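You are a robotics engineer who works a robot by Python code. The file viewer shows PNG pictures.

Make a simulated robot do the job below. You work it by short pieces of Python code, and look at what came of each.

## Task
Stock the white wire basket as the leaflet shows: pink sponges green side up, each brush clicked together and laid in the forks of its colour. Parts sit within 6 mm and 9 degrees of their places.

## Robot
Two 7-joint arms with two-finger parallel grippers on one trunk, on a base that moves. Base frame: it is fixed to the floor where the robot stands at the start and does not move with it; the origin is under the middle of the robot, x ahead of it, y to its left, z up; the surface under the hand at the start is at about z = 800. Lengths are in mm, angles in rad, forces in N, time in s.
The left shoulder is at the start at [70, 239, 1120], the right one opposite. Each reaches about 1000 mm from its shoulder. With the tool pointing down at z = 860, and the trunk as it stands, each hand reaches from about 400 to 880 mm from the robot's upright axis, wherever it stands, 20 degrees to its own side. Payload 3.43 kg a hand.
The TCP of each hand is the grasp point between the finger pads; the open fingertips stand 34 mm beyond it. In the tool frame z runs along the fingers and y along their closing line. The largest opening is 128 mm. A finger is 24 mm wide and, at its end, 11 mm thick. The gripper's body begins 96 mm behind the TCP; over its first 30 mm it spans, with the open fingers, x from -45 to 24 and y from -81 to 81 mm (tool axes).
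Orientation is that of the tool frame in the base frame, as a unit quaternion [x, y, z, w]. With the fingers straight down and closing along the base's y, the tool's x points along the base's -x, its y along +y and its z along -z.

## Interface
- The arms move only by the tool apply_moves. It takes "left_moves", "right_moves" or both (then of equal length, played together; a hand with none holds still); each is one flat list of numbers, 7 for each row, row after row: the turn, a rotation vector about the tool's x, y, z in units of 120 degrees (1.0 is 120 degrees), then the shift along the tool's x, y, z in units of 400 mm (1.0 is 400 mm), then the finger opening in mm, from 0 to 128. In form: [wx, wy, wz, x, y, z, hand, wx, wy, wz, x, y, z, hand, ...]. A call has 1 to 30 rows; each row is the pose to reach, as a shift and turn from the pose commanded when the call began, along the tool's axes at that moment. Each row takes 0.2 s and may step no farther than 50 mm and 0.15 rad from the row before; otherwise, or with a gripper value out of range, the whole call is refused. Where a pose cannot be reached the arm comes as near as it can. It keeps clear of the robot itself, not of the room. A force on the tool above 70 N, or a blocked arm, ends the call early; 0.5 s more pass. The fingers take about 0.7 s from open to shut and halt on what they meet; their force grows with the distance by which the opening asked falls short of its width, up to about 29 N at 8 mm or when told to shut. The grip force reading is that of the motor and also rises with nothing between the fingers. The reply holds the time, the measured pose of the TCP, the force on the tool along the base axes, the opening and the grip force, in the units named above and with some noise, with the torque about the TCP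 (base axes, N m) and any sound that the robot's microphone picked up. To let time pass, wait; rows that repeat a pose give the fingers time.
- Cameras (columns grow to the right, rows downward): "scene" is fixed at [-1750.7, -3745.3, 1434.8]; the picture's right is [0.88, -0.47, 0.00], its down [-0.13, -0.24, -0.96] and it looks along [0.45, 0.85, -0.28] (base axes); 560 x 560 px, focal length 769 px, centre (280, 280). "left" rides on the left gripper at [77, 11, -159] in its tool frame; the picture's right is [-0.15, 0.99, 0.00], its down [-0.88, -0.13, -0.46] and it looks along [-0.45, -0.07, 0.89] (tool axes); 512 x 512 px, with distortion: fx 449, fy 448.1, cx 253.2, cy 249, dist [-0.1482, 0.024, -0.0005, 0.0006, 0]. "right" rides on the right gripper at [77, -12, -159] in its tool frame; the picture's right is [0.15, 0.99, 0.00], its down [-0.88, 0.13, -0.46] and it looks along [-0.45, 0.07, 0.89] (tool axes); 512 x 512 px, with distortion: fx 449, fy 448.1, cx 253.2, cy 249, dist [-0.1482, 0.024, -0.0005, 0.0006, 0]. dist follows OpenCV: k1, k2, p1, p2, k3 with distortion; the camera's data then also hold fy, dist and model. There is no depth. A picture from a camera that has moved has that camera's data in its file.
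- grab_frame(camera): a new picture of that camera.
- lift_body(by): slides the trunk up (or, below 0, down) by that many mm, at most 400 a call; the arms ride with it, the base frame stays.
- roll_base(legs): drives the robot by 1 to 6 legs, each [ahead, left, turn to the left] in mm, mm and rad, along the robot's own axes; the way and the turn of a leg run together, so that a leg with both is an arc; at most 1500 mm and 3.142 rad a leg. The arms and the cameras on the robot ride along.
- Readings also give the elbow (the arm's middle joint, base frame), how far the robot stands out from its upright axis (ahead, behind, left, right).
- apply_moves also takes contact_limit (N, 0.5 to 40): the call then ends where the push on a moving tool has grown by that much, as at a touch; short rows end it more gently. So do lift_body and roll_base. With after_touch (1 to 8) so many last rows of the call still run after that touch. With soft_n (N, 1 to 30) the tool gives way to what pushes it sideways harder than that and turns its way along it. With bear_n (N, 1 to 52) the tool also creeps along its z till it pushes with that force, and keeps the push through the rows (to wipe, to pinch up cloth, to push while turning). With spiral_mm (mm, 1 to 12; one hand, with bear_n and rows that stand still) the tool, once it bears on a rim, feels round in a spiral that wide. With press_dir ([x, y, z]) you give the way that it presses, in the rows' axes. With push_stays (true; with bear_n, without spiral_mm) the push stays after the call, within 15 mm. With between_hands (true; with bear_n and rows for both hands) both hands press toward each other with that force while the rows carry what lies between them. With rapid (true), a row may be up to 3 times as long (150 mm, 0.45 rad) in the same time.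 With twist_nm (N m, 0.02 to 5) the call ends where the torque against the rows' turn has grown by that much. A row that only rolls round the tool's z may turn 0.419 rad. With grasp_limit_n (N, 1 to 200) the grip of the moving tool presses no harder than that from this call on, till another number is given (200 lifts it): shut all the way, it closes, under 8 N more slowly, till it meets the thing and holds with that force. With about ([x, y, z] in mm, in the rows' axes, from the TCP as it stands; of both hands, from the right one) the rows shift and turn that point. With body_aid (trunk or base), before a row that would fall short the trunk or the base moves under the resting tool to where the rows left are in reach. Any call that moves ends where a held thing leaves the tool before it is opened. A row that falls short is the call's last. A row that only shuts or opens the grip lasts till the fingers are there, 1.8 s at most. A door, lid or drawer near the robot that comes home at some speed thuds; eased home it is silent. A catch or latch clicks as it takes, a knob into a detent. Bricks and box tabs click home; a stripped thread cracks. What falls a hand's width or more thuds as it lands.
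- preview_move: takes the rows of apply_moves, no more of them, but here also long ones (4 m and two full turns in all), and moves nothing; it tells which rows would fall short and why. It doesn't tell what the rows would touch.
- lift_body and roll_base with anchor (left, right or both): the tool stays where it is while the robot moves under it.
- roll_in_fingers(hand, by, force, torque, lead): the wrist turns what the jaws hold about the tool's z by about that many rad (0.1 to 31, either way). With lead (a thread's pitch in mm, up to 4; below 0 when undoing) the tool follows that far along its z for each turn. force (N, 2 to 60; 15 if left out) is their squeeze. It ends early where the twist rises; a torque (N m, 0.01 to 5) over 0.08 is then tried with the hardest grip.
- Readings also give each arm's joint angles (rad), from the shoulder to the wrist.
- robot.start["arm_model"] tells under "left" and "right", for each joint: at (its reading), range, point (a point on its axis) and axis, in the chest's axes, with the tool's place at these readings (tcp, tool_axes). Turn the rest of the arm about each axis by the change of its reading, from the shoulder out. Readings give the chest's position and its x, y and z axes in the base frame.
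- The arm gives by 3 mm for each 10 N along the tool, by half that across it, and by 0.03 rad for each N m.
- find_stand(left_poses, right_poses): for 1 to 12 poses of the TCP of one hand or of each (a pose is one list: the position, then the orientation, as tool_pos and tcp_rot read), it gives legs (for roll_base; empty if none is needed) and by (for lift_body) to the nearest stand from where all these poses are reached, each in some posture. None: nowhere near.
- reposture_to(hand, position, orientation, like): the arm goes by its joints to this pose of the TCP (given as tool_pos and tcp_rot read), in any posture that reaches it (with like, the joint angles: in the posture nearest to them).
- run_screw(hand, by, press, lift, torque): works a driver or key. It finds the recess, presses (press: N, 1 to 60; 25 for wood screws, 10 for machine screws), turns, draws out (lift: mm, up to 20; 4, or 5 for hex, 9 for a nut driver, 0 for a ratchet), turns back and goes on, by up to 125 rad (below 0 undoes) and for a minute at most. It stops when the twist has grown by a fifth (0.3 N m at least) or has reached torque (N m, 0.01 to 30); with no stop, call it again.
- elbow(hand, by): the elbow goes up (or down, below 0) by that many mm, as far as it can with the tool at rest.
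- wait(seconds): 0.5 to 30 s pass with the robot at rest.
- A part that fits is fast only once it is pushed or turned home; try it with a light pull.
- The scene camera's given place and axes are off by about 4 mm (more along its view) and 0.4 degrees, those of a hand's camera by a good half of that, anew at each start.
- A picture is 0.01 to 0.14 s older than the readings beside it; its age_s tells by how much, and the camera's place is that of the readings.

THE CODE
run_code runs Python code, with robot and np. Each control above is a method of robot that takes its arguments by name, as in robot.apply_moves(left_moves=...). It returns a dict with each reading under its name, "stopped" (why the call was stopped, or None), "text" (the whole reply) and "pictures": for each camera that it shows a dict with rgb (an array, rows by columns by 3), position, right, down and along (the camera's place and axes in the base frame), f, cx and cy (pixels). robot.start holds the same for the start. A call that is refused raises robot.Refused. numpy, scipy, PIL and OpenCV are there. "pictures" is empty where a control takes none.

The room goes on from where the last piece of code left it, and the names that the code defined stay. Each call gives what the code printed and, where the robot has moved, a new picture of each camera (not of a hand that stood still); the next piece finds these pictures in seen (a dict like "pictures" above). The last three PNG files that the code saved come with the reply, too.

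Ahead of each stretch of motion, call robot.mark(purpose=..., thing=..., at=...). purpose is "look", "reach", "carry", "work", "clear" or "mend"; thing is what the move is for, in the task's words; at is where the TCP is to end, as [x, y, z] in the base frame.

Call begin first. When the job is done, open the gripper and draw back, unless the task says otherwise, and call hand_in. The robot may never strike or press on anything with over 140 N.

Request:
begin()

```text
The code runs in /workdir/runs/start0.
time_s: 0.0
left_tool_pos: [568.6, 103.2, 1108.2]
left_tcp_rot: [0.0, 1.0, 0.001, -0.001]
left_force: [0.0, 0.2, -0.3]
left_ft_torque: [-0.02, 0.04, -0.01]
left_finger_gap: 127.9
left_grasp_force: 0.0
left_joint angles: [1.789, 0.449, -1.255, 1.695, -1.311, 1.944, -1.815]
left_elbow: [458.5, 398.9, 1216.5]
right_tool_pos: [440.2, -279.1, 1063.1]
right_tcp_rot: [0.0, 1.0, 0.0, -0.001]
right_force: [0.0, 0.6, 0.2]
right_ft_torque: [0.0, -0.01, 0.0]
right_finger_gap: 128.3
right_grasp_force: 0.1
right_joint angles: [1.613, 0.93, -1.026, 2.206, -1.183, 2.009, -1.772]
right_elbow: [346.6, -567.5, 1150.3]
trunk travel left (down, up): [-600.0, 340.0]
robot x, y, heading: [0.9, 0.6, 0.001]
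stands out: [617.0, 299.0, 474.0, 648.0]
chest position: [5.9, 0.5, 1119.5]
chest axes: [[1.0, 0.0, -0.0041], [0.0, 1.0, 0.0008], [0.0041, -0.0008, 1.0]]
at 0 s; pictures: scene, right, left
```

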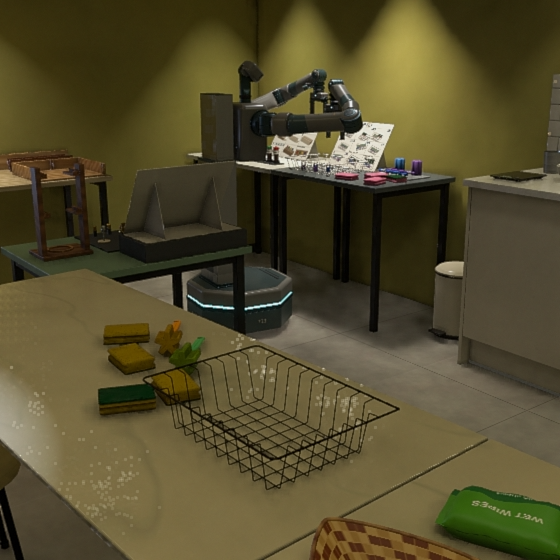

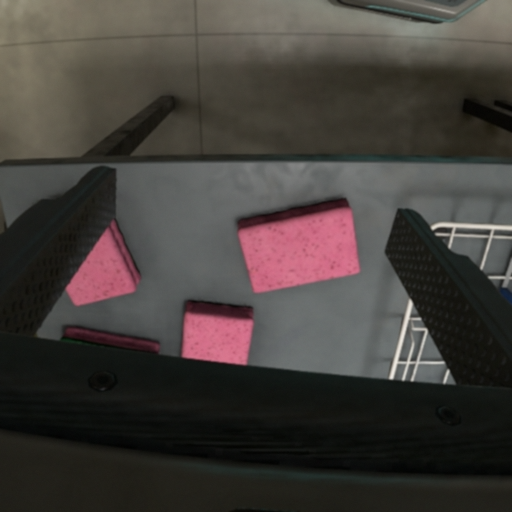

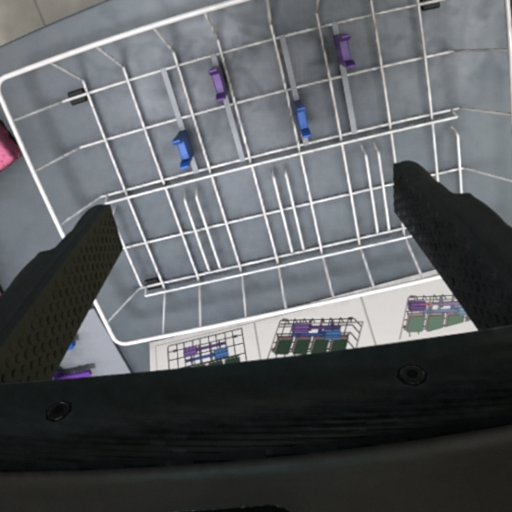

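```python
from PIL import Image
import cv2, os
print(os.getcwd())
print(robot.start.keys())
P=robot.start['pictures']
for k,v in P.items():
    print(k,{a:(b if a!='rgb' else b.shape) for a,b in v.items()})
print(robot.start['arm_model'])
def sv(img,name,scale=2,crop=None,rot=False):
    a=img
    if crop is not None:
        x0,y0,x1,y1=crop; a=a[y0:y1,x0:x1]
    a=cv2.resize(a,None,fx=scale,fy=scale,interpolation=cv2.INTER_CUBIC)
    if rot: a=a[::-1,::-1]
    Image.fromarray(np.ascontiguousarray(a)).save(name)
sv(P['scene']['rgb'],'s.png',5,(250,100,460,220))
sv(P['left']['rgb'],'l.png',2,rot=True)
sv(P['right']['rgb'],'r.png',2,rot=True)
```

```text
/workdir/runs/start0
dict_keys(['stopped', 'text', 'time_s', 'left_tool_pos', 'left_tcp_rot', 'left_force', 'left_ft_torque', 'left_finger_gap', 'left_grasp_force', 'left_joint angles', 'left_elbow', 'right_tool_pos', 'right_tcp_rot', 'right_force', 'right_ft_torque', 'right_finger_gap', 'right_grasp_force', 'right_joint angles', 'right_elbow', 'trunk travel left (down, up)', 'robot x, y, heading', 'stands out', 'chest position', 'chest axes', 'pictures', 'arm_model'])
scene {'position': array([-1750.7, -3745.3,  1434.8]), 'right': array([ 0.8816, -0.472 ,  0.    ]), 'down': array([-0.1308, -0.2442, -0.9609]), 'along': array([ 0.4536,  0.8471, -0.277 ]), 'f': 769.3, 'cx': 280.0, 'cy': 280.0, 'age_s': 0.106, 'rgb': (560, 560, 3)}
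right {'position': array([ 364.9, -291.7, 1224.1]), 'right': array([-1.468e-01,  9.892e-01,  1.000e-04]), 'down': array([0.8816, 0.1308, 0.4536]), 'along': array([ 0.4487,  0.0667, -0.8913]), 'f': 449.0, 'cx': 253.2, 'cy': 249.0, 'fy': 448.1, 'dist': array([-0.1482,  0.024 , -0.0005,  0.0006,  0.    ]), 'model': 'radial', 'age_s': 0.099, 'rgb': (512, 512, 3)}
left {'position': array([ 492.4,  114.7, 1267.2]), 'right': array([1.468e-01, 9.891e-01, 4.000e-04]), 'down': array([ 0.8805, -0.1309,  0.4556]), 'along': array([ 0.4508, -0.0665, -0.8902]), 'f': 449.0, 'cx': 253.2, 'cy': 249.0, 'fy': 448.1, 'dist': array([-0.1482,  0.024 , -0.0005,  0.0006,  0.    ]), 'model': 'radial', 'age_s': 0.113, 'rgb': (512, 512, 3)}
{'left': {'at': [1.78896, 0.44942, -1.25559, 1.69384, -1.31144, 1.94377, -1.81602], 'range': [[-1.15192, 2.96706], [-0.40143, 2.56563], [-2.56563, 2.56563], [0.03491, 2.51327], [-2.86234, 2.86234], [-2.00713, 2.00713], [-3.00197, 3.00197]], 'point': [[65.5, 164.2, 0.5], [65.5, 240.3, 0.4], [178.4, 296.2, 25.9], [452.8, 398.5, 98.2], [506.7, 311.9, 145.7], [558.0, 105.3, 229.6], [558.4, 105.2, 174.6]], 'axis': [[0.0, -1.0, 0.0008], [-0.2204, 0.0008, 0.9754], [-0.8786, -0.4345, -0.1981], [0.3408, -0.2799, -0.8975], [-0.2242, 0.9029, -0.3667], [0.9699, 0.2435, 0.0067], [-0.0071, 0.0008, 1.0]], 'slides': [False, False, False, False, False, False, False], 'tcp': [559.7, 105.1, -6.4], 'tool_axes': [[-1.0, -0.0008, -0.0071], [-0.0008, 1.0, -0.0008], [0.0071, -0.0008, -1.0]]}, 'right': {'at': [1.61216, 0.93078, -1.0259, 2.20679, -1.18386, 2.00905, -1.77203], 'range': [[-1.15192, 2.96706], [-0.40143, 2.56563], [-2.56563, 2.56563], [0.03491, 2.51327], [-2.86234, 2.86234], [-2.00713, 2.00713], [-3.00197, 3.00197]], 'point': [[65.5, -162.4, 0.8], [65.5, -238.6, 0.8], [142.1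, -341.6, 4.4], [342.6, -565.5, 30.6], [390.3, -481.0, 87.7], [431.0, -277.8, 185.0], [431.4, -277.9, 130.0]], 'axis': [[0.0, -1.0, 0.0008], [0.0455, -0.0008, -0.999], [0.5966, -0.8021, 0.0278], [-0.4542, -0.3089, 0.8356], [0.1779, 0.8876, 0.4248], [-0.9798, 0.1997, -0.0071], [0.0071, -0.0009, -1.0]], 'slides': [False, False, False, False, False, False, False], 'tcp': [432.7, -278.1, -51.0], 'tool_axes': [[-1.0, -0.0001, -0.0071], [-0.0001, 1.0, -0.0009], [0.0071, -0.0009, -1.0]]}}
at 0 s; pictures: s.png, l.png, r.png
```

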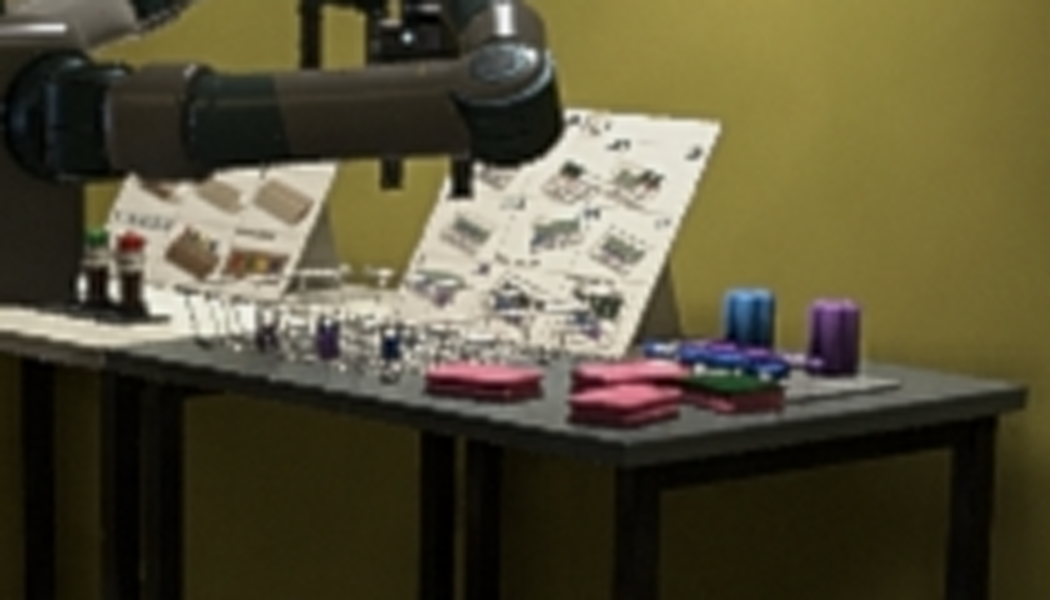

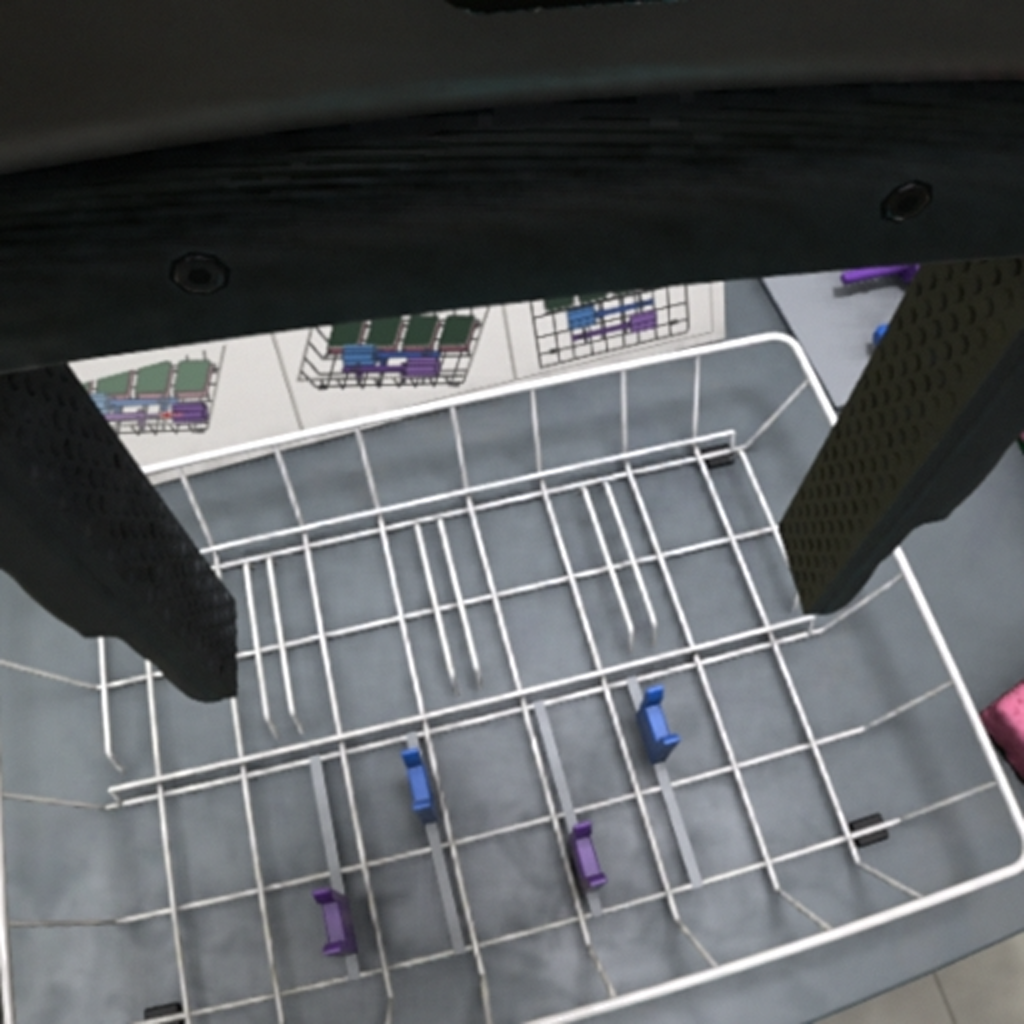

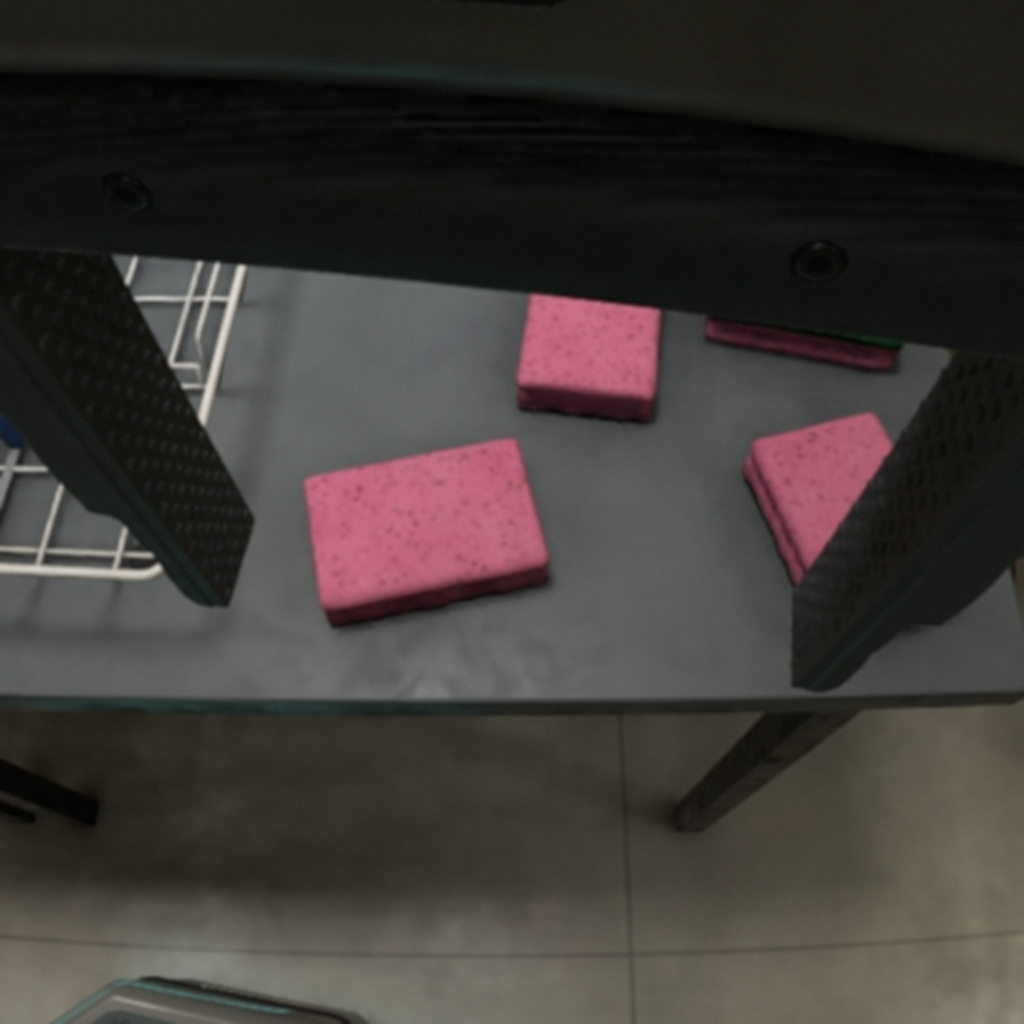

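```python
from scipy.spatial.transform import Rotation as R, Slerp
from scipy.optimize import least_squares
import pickle
np.set_printoptions(precision=1,suppress=True,linewidth=160)
def Kof(p): return np.array([[p['f'],0,p['cx']],[0,p.get('fy',p['f']),p['cy']],[0,0,1.]])
def Dof(p): return np.array(p.get('dist',np.zeros(5)),float)
def Rc(p):
    M=np.array([p['right'],p['down'],p['along']],float); u,s,vt=np.linalg.svd(M); return u@vt
def ray(p,u,v):
    n=cv2.undistortPointsIter(np.array([[[u,v]]],float),Kof(p),Dof(p),None,None,(3,50,1e-9))[0,0]
    d=Rc(p).T@np.array([n[0],n[1],1.]); return d/np.linalg.norm(d)
def onz(p,u,v,z):
    d=ray(p,u,v); o=np.array(p['position'],float); return o+d*(z-o[2])/d[2]
def proj(p,X):
    X=np.atleast_2d(np.array(X,float)); c=(X-p['position'])@Rc(p).T
    uv,_=cv2.projectPoints(c,np.zeros(3),np.zeros(3),Kof(p),Dof(p)); return uv[:,0,:]
def tri(obs):
    A=np.zeros((3,3));b=np.zeros(3)
    for p,u,v in obs:
        d=ray(p,u,v);M=np.eye(3)-np.outer(d,d);A+=M;b+=M@p['position']
    X=np.linalg.solve(A,b)
    return X,[np.round(proj(p,X)[0]-[u,v],1) for p,u,v in obs]
def ortho(p,z,x0,x1,y0,y1,s=2.):
    # top view: up = +x, left = +y
    xs=np.arange(x1,x0,-1/s); ys=np.arange(y1,y0,-1/s)
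    X,Y=np.meshgrid(xs,ys,indexing='ij'); pts=np.stack([X,Y,np.full_like(X,z)],-1).reshape(-1,3)
    c=(pts-p['position'])@Rc(p).T; xn=c[:,0]/c[:,2]; yn=c[:,1]/c[:,2]; r2=xn**2+yn**2; D=Dof(p)
    k=1+D[0]*r2+D[1]*r2**2
    xd=xn*k+2*D[2]*xn*yn+D[3]*(r2+2*xn**2); yd=yn*k+D[2]*(r2+2*yn**2)+2*D[3]*xn*yn
    K=Kof(p); u=K[0,0]*xd+K[0,2]; v=K[1,1]*yd+K[1,2]; u[(c[:,2]<1)|(r2>1.5)]=-10
    return cv2.remap(p['rgb'],u.reshape(X.shape).astype('f4'),v.reshape(X.shape).astype('f4'),cv2.INTER_CUBIC)
def grid(im,x1,y1,s,step=50):
    im=im.copy();H,W=im.shape[:2]
    for x in np.arange(np.floor(x1/step)*step,x1-H/s,-step):
        r=int(round((x1-x)*s)); cv2.line(im,(0,r),(12,r),(255,255,0),1); cv2.putText(im,str(int(x)),(14,r+4),0,0.4,(255,255,0),1)
        for y in np.arange(np.floor(y1/step)*step,y1-W/s,-step):
            c=int(round((y1-y)*s)); cv2.drawMarker(im,(c,r),(255,255,0),0,5,1)
    for y in np.arange(np.floor(y1/step)*step,y1-W/s,-step):
        c=int(round((y1-y)*s)); cv2.putText(im,str(int(y)),(c-12,H-5),0,0.4,(255,255,0),1)
    return im
def top(p,z,x0,x1,y0,y1,s,name,step=50):
    Image.fromarray(grid(ortho(p,z,x0,x1,y0,y1,s),x1,y1,s,step)).save(name)
P0=P
top(P['left'],812,400,900,-200,400,1.7,'l.png')
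top(P['right'],828,380,750,-600,0,1.7,'r.png')
S=P['scene']
for n,(u,v) in dict(blue=(250+750/5,100+345/5),purple=(250+835/5,100+372/5),leafBR=(250+628/5,100+358/5),corner=(250+625/5,100+445/5),corner2=(250+1025/5,100+388/5)).items():
    print(n,onz(S,u,v,800))
```

```text
blue [1047.6  -35.1  800. ]
purple [ 998.8 -260.7  800. ]
leafBR [856.1 -56.8 800. ]
corner [ 495.1 -567.6  800. ]
corner2 [1108.1 -457.7  800. ]
at 0 s; pictures: l.png, r.png
```

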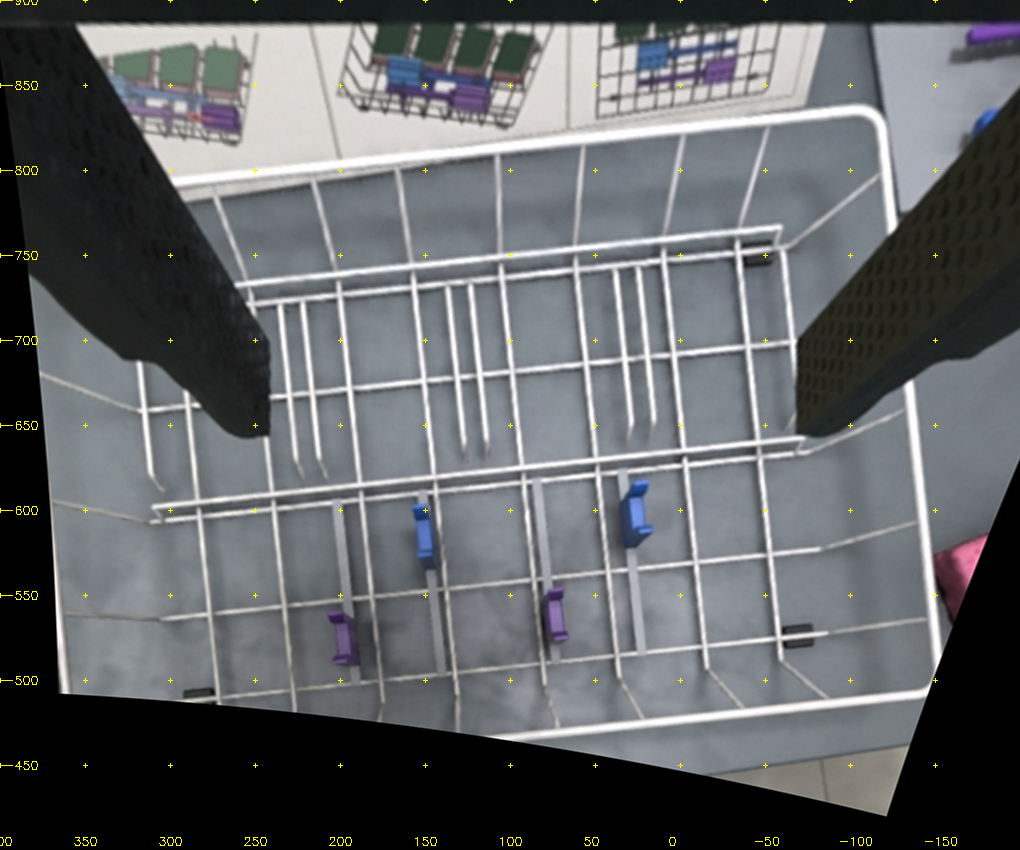

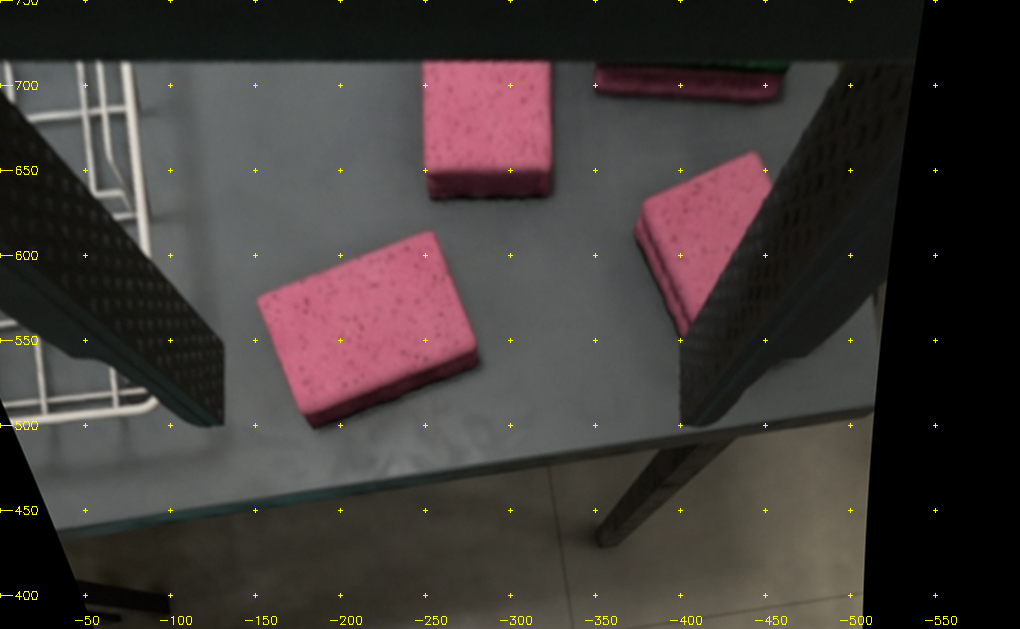

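```python
last=robot.start
cmd={h:(np.array(last[h+'_tool_pos'],float),R.from_quat(last[h+'_tcp_rot'])) for h in('left','right')}
grip={'left':128.,'right':128.}
DOWN=R.from_quat([0,1,0,0])
def Rz(d): return R.from_euler('z',d,degrees=True)
def Ry(d): return R.from_euler('y',d,degrees=True)
def Rx(d): return R.from_euler('x',d,degrees=True)
def ori(yaw=0,tilt=0,roll=0):  # tilt>0: fingers point forward
    return Rz(yaw)*Ry(-tilt)*Rx(roll)*DOWN
def meas(h,r=None):
    r=r or last; return np.array(r[h+'_tool_pos'],float),R.from_quat(r[h+'_tcp_rot'])
def sync(h): cmd[h]=meas(h)
def dense(h,wps,step=42,astep=0.13,blend=25):
    # wps: list of (pos,rot,grip). returns dense path and its 'row' parameter
    pts=[(cmd[h][0],cmd[h][1],grip[h])]+[(np.array(w[0],float),w[1],float(w[2])) for w in wps]
    Ps=[pts[0][0]];Rs=[pts[0][1]];Gs=[pts[0][2]];T=[0.]
    for (a,ra,ga),(b,rb,gb) in zip(pts[:-1],pts[1:]):
        d=(ra.inv()*rb).as_rotvec(); L=max(np.linalg.norm(b-a)/step,np.linalg.norm(d)/astep,abs(gb-ga)/45,1e-3)
        n=max(2,int(L*10)); t0=T[-1]
        for i in range(1,n+1):
            s=i/n; Ps.append(a+(b-a)*s); Rs.append(ra*R.from_rotvec(d*s)); Gs.append(ga+(gb-ga)*s); T.append(t0+L*s)
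    return np.array(Ps),R.concatenate(Rs),np.array(Gs),np.array(T)
def sample(D,n):
    Ps,Rs,Gs,T=D; L=T[-1]
    w=np.ones(n)
    if n>=4: w[0]=0.6; w[-1]=0.45; w[-2]=0.85
    t=np.minimum(np.cumsum(w)/w.sum()*L,L)
    sl=Slerp(T,Rs)
    return [(np.array([np.interp(x,T,Ps[:,k]) for k in range(3)]),sl(x),float(np.interp(x,T,Gs))) for x in t]
def nrows(D):
    L=D[3][-1]; n=int(np.ceil(L-1e-6))
    return max(n,1) if n<4 else int(np.ceil(L+1.1))
def torows(h,poses):
    p0,r0=cmd[h]; out=[]
    for p,r,g in poses:
        out+=list((r0.inv()*r).as_rotvec()/np.radians(120))+list(r0.inv().apply(p-p0)/400)+[float(np.clip(g,0,128))]
    return [float(x) for x in out]
def show(r,hs=('left','right')):
    print('t',r.get('time_s'),'stopped:',r['stopped'])
    for h in hs:
        p,q=meas(h,r); e=np.degrees((q*cmd[h][1].inv()).as_rotvec())
        print(' ',h,'pos',p,'err',p-cmd[h][0],'rerr',e,'F',np.array(r[h+'_force']),'T',r[h+'_ft_torque'],'gap',r[h+'_finger_gap'],'gf',r[h+'_grasp_force'],'q',r[h+'_joint angles'])
    extra=[l for l in r['text'].split('\n') if not any(l.startswith(k) for k in('left_','right_','time_s','trunk travel','robot x','stands out','chest '))]
    if extra: print('  ',' | '.join(extra))
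def play(poses,quiet=False,**kw):
    global last
    n=len(next(iter(poses.values()))); i=0
    while i<n:
        j=min(n,i+30)
        r=robot.apply_moves(**{h+'_moves':torows(h,ps[i:j]) for h,ps in poses.items()},**kw); last=r
        for h,ps in poses.items():
            cmd[h]=(ps[j-1][0],ps[j-1][1]); grip[h]=ps[j-1][2]
        i=j
        if r['stopped']: break
    if not quiet or r['stopped']: show(r,tuple(poses))
    if r['stopped']:
        for h in poses: sync(h)
    return r
def plan(left=None,right=None,step=42,astep=0.13,hold=0):
    Ds={h:dense(h,w,step,astep) for h,w in(('left',left),('right',right)) if w}
    n=max(nrows(D) for D in Ds.values())
    out={h:sample(D,n) for h,D in Ds.items()}
    for h in out: out[h]+= [out[h][-1]]*hold
    return out
def go(left=None,right=None,step=42,astep=0.13,hold=0,**kw):
    return play(plan(left,right,step,astep,hold),**kw)
def prev(left=None,right=None):
    a={h+'_moves':torows(h,[(np.array(w[0],float),w[1],w[2]) for w in ws]) for h,ws in(('left',left),('right',right)) if ws}
    r=robot.preview_move(**a); print(r['text'][:1500]); return r
def snap(c):
    r=robot.grab_frame(camera=c); return r['pictures'][c]
L1=[([615,110,1095],ori(0,45),128)]
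R1=[([640,-270,1080],ori(0,17),128)]
prev(L1,R1)
```

```text
every row is in reach
at 0 s; pictures: scene
```

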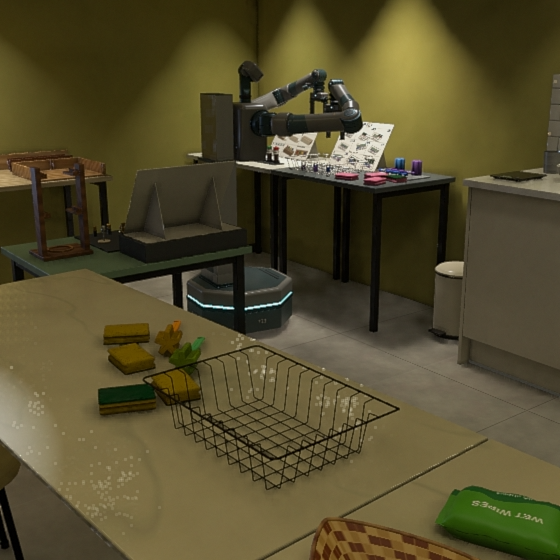

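```python
robot.mark(purpose='look',thing='leaflet and brush parts',at=[615,110,1095])
r=go(L1,R1)
P1={'left':snap('left'),'right':snap('right')}
sv(P1['left']['rgb'],'l.png',2.5,(0,0,512,390),rot=True)
sv(P1['right']['rgb'],'r.png',2.5,(0,0,512,390),rot=True)
```

```text
t 3.1 stopped: None
  left pos [ 613.1  112.  1096.3] err [-1.9  2.   1.3] rerr [-0.3 -0.   0. ] F [ 0.2 -0.2  0.4] T [-0.03, 0.02, 0.0] gap 127.9 gf 0.1 q [1.876, 0.585, -1.482, 2.18, -2.005, 1.644, -1.578]
  right pos [ 640.6 -269.1 1080.6] err [0.6 0.9 0.6] rerr [ 0.1  0.1 -0.2] F [ 0.3  1.5 -0.7] T [0.0, -0.01, -0.01] gap 128.3 gf 0.0 q [1.834, 0.812, -1.415, 1.792, -1.566, 1.702, -2.161]
   left joints allow a turn about the tool's z of: [1.571, -4.712] | right joints allow a turn about the tool's z of: [5.061, -0.698]
at 3 s; pictures: scene, right, left, l.png, r.png
```

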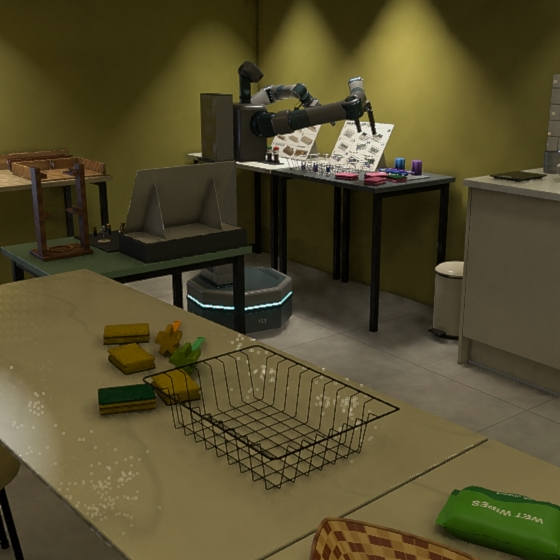

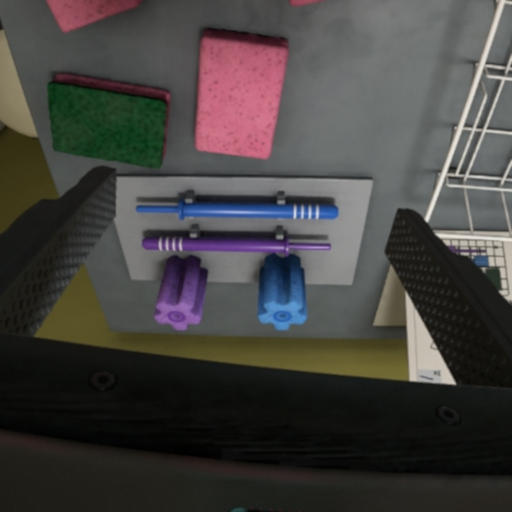

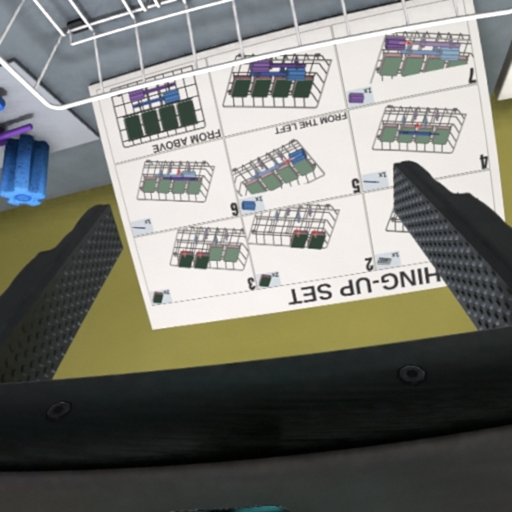

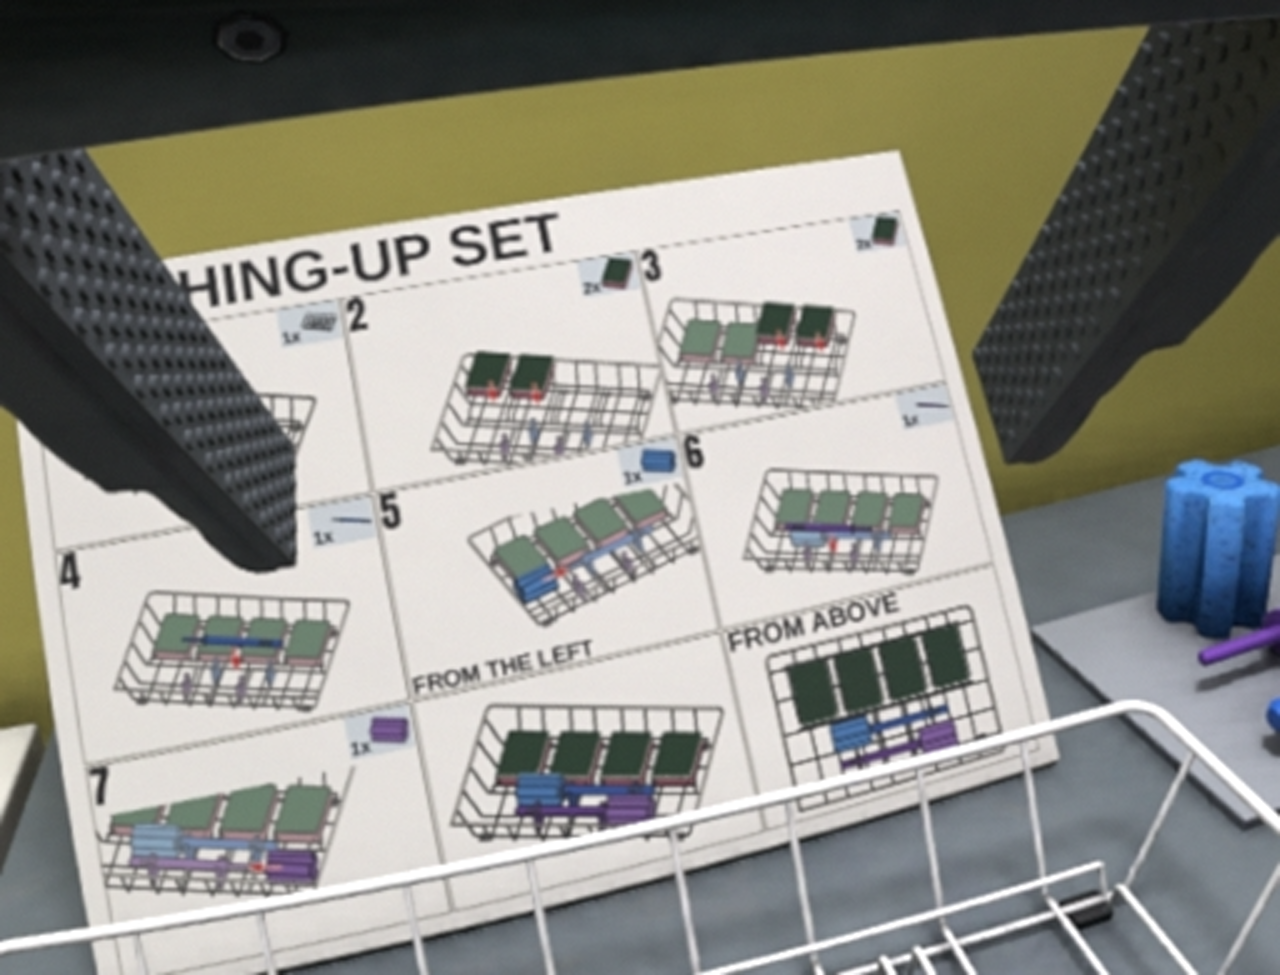

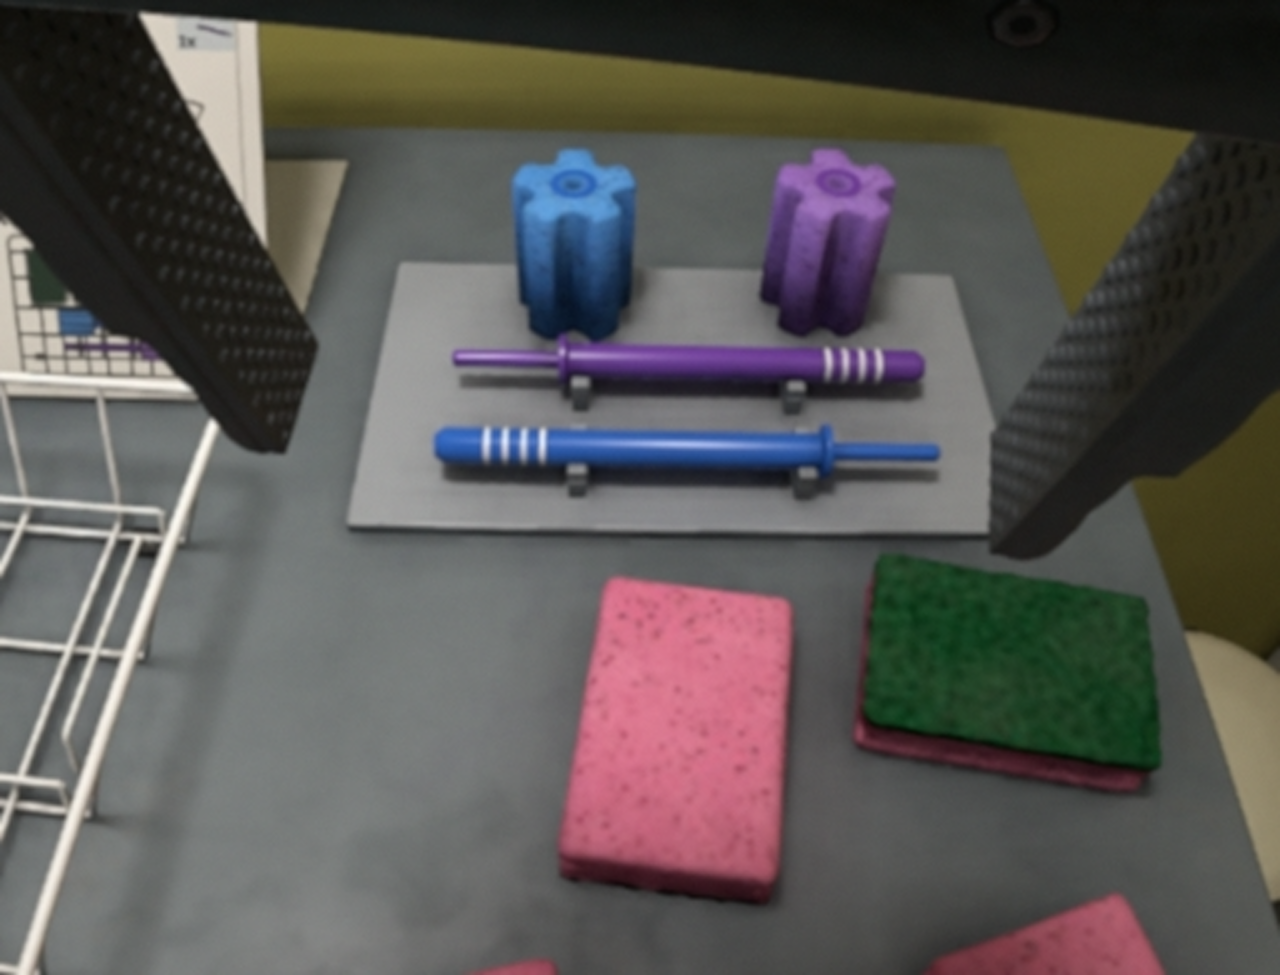

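```python
def avg(c,n=6):
    ps=[snap(c) for _ in range(n)]; p=dict(ps[-1])
    p['rgb']=np.clip(np.mean([q['rgb'].astype(float) for q in ps],0)+.5,0,255).astype('u1')
    for k in('position','right','down','along'): p[k]=np.mean([q[k] for q in ps],0)
    return p
P1={'left':avg('left'),'right':avg('right')}
sv(P1['left']['rgb'],'l.png',9,(100,55,230,165),rot=True)
sv(P1['left']['rgb'],'l2.png',9,(212,40,350,130),rot=True)
sv(P0['left']['rgb'],'l3.png',9,(150,305,280,385),rot=True)
```

```text
at 3 s; pictures: l.png, l2.png, l3.png
```

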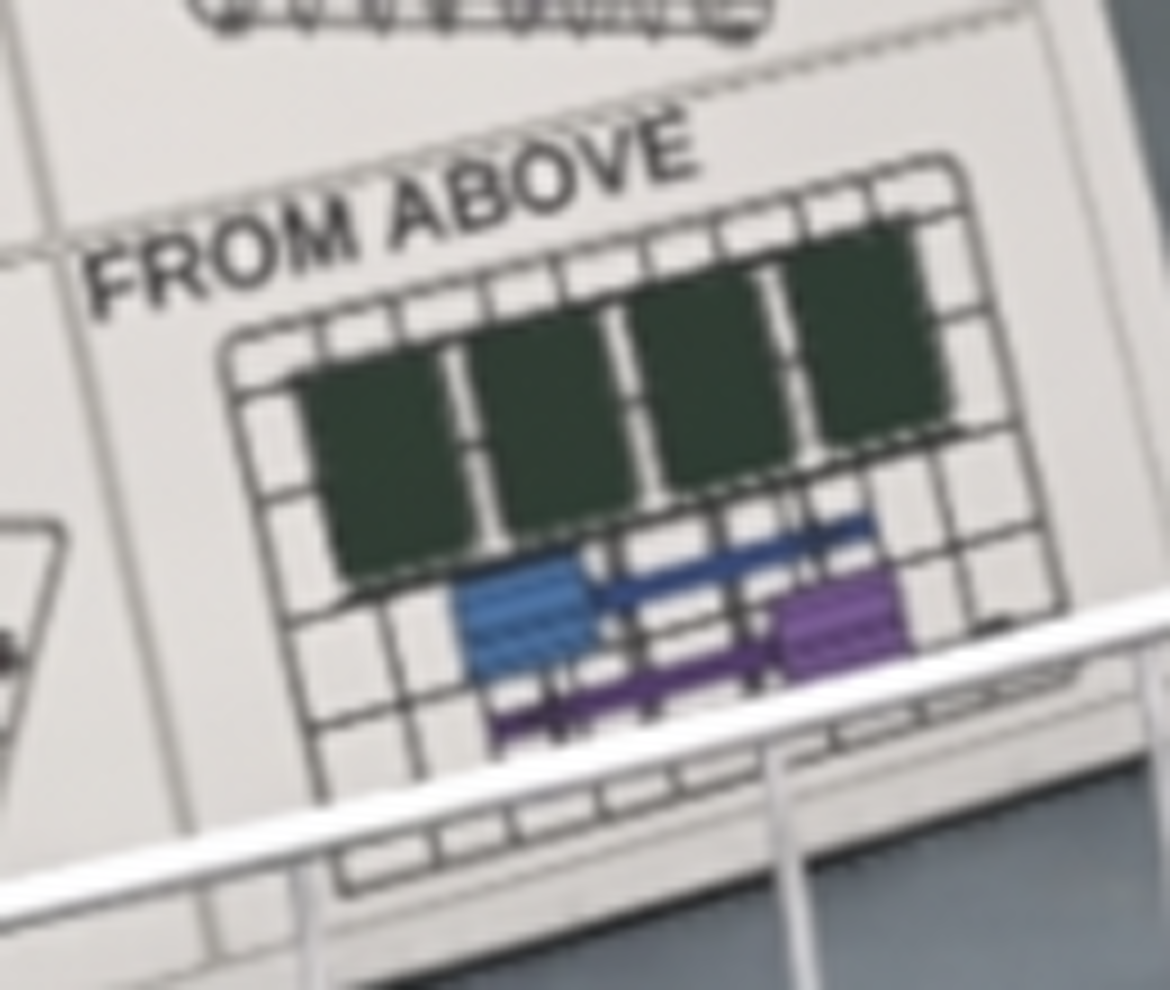

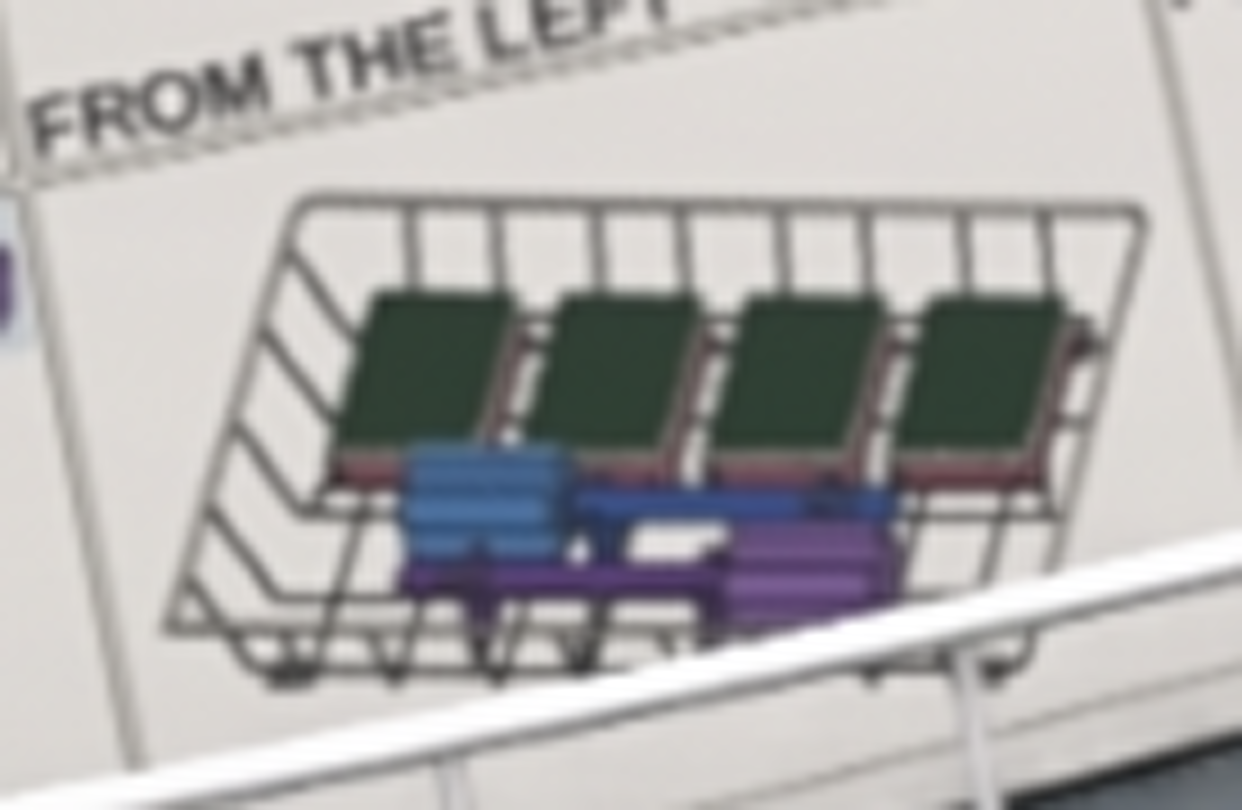

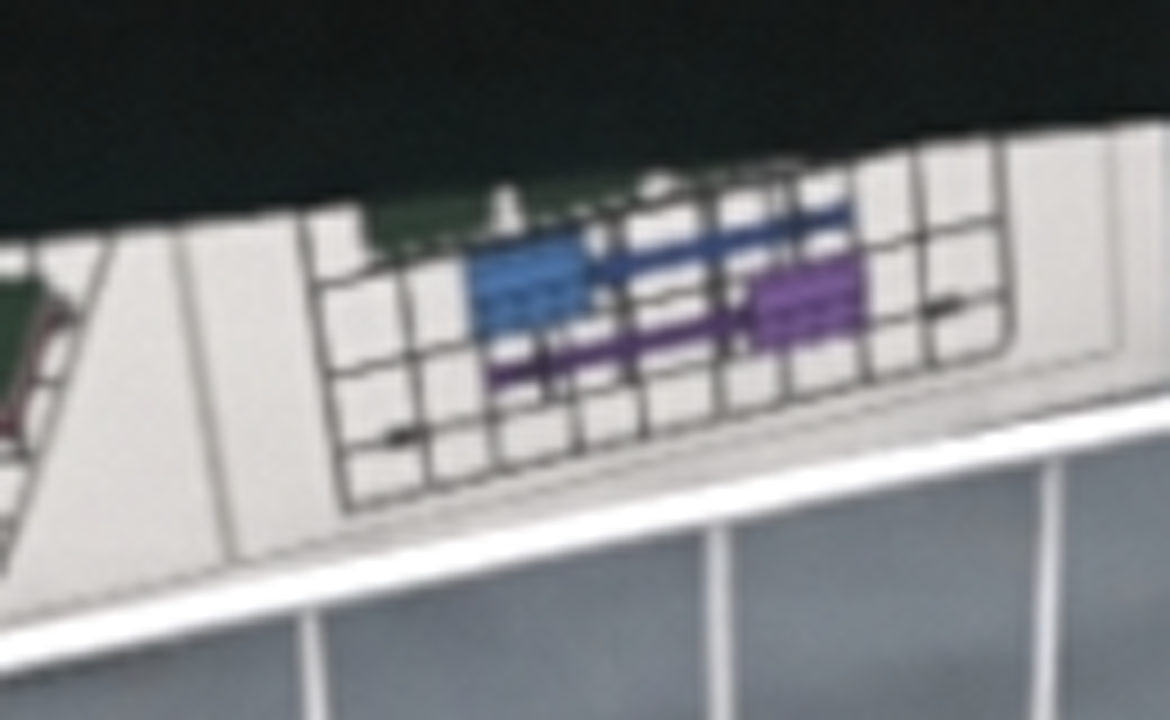

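```python
def crop(p,name,x0,y0,x1,y1,s=None,pts=None,gam=1.0,tick=10):
    s=s or max(1,int(1100/max(x1-x0,y1-y0)))
    a=p['rgb'][y0:y1,x0:x1]
    if gam!=1: a=(255*(a/255.)**gam).astype('u1')
    a=cv2.resize(a,None,fx=s,fy=s,interpolation=cv2.INTER_CUBIC)
    for u in range((x0//tick+1)*tick,x1,tick):
        c=int((u-x0+.5)*s); cv2.line(a,(c,0),(c,7),(255,255,0),1)
        if u%(2*tick)==0: cv2.putText(a,str(u),(c-12,20),0,0.42,(255,255,0),1)
    for v in range((y0//tick+1)*tick,y1,tick):
        c=int((v-y0+.5)*s); cv2.line(a,(0,c),(7,c),(255,255,0),1)
        if v%(2*tick)==0: cv2.putText(a,str(v),(9,c+4),0,0.42,(255,255,0),1)
    if pts is not None:
        for u,v in proj(p,pts):
            if abs(u)<2000 and abs(v)<2000: cv2.circle(a,(int((u-x0+.5)*s),int((v-y0+.5)*s)),1,(255,0,0),-1)
    Image.fromarray(a).save(name); print(name,'origin',x0,y0,'scale',s)
def cp(x0,y0,s,X,Y): return (x0+X/s-.5,y0+Y/s-.5)
crop(P0['left'],'a.png',0,0,280,380,3)
crop(P1['left'],'b.png',0,0,280,160,4)
crop(P1['right'],'c.png',380,0,512,260,4)
```

```text
a.png origin 0 0 scale 3
b.png origin 0 0 scale 4
c.png origin 380 0 scale 4
at 3 s; pictures: a.png, b.png, c.png
```

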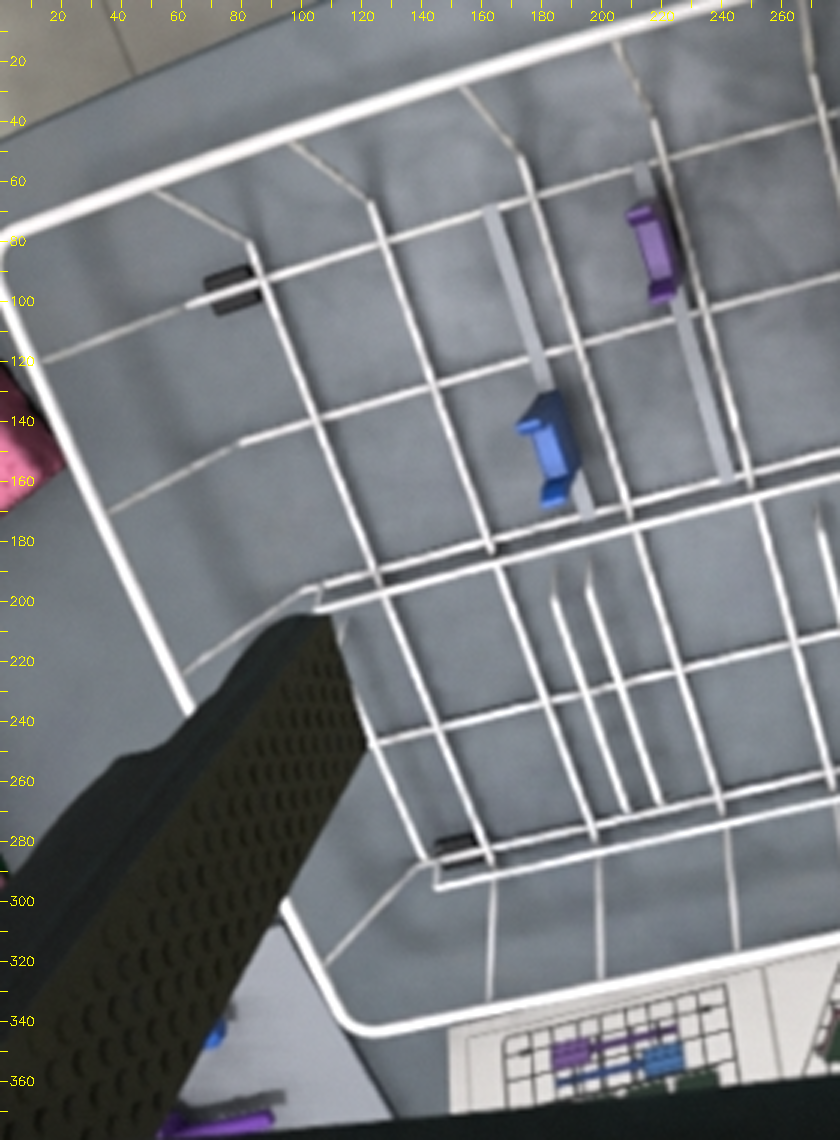

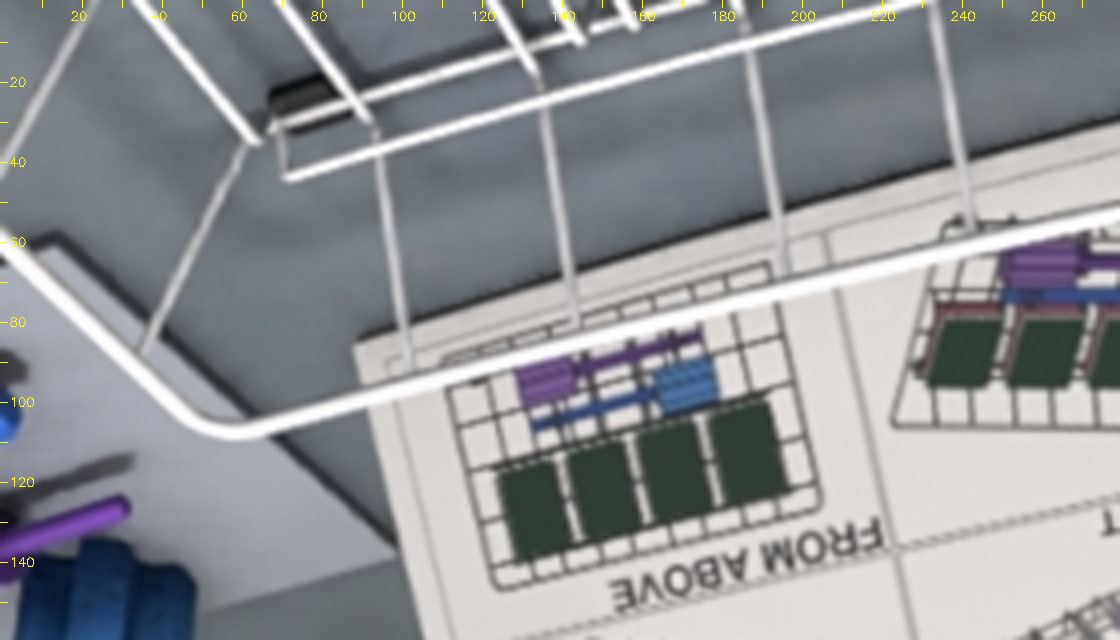

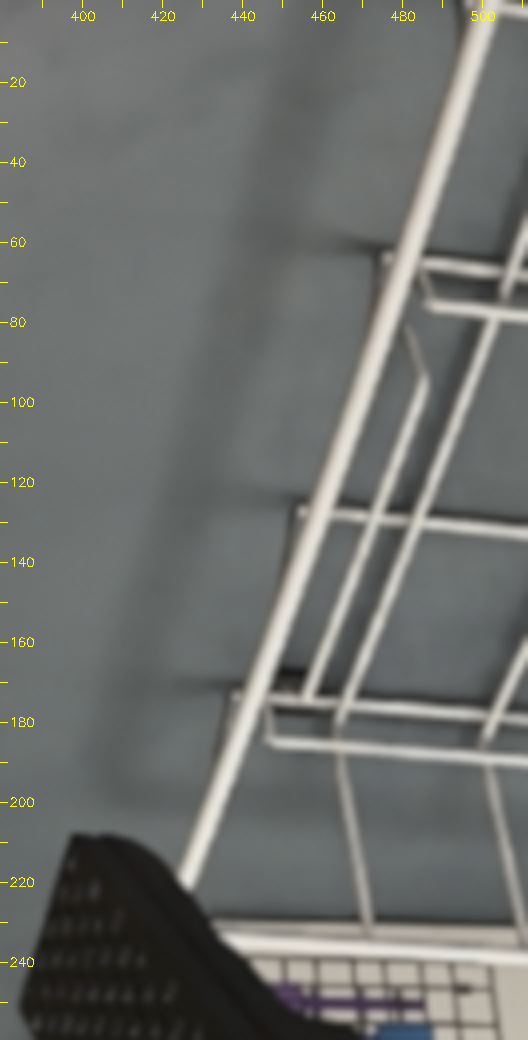

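```python
A=lambda X,Y:(P0['left'],*cp(0,0,3,X,Y)); B=lambda X,Y:(P1['left'],*cp(0,0,4,X,Y)); C=lambda X,Y:(P1['right'],*cp(380,0,4,X,Y))
print('back rail',tri([A(437,888),B(287,179),C(270,741)]))
print('rim',tri([A(490,1008),B(410,385),C(372,945)]))
print('front rail',tri([A(315,610),C(428,306)]))
print('div end',tri([A(425,862),B(260,143),C(305,697)]))
print('floor X',tri([A(487,849),B(352,100),C(347,704)]))
print('floor X2',tri([A(437,727),C(417,521)]))
print('leaf',tri([A(450,1028),B(355,345)]))
print('pin',tri([A(272,1120),B(124,508),(P1['right'],330,247)]))
print('tray',tri([B(55,250),(P1['right'],372,179)]))
crop(P1['right'],'a.png',110,160,390,340,4)
crop(P0['right'],'b.png',40,170,380,380,3)
crop(P1['right'],'c.png',20,0,340,180,3)
```

```text
back rail (array([760.7, -55. , 822.7]), [array([-0.2,  0.4]), array([1.5, 2.2]), array([-0. , -2.7])])
rim (array([784.4, -30.4, 873.1]), [array([-0.5,  0.3]), array([1.7, 2.3]), array([-0.1, -2.7])])
front rail (array([639.9, -67.9, 824.4]), [array([0.3, 1.5]), array([ 0.5, -1.9])])
div end (array([744.2, -54. , 827.1]), [array([ 0.2, -0.7]), array([1.1, 2.7]), array([-0.3, -1.8])])
floor X (array([750.7, -33.8, 813.1]), [array([-0.3, -0. ]), array([2., 3.]), array([-0.1, -2.9])])
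floor X2 (array([696.6, -39.4, 813.8]), [array([0.2, 1.3]), array([ 0.4, -1.5])])
leaf (array([847.5, -78.3, 798.7]), [array([-0.5, -0.1]), array([0.5, 0. ])])
pin (array([ 863.7, -158.2,  831.5]), [array([-0.3,  0.2]), array([1.4, 2. ]), array([-0.1, -2.6])])
tray (array([ 778.1, -131.6,  809.6]), [array([1. , 1.6]), array([-0.1, -1.8])])
a.png origin 110 160 scale 4
b.png origin 40 170 scale 3
c.png origin 20 0 scale 3
at 3 s; pictures: a.png, b.png, c.png
```

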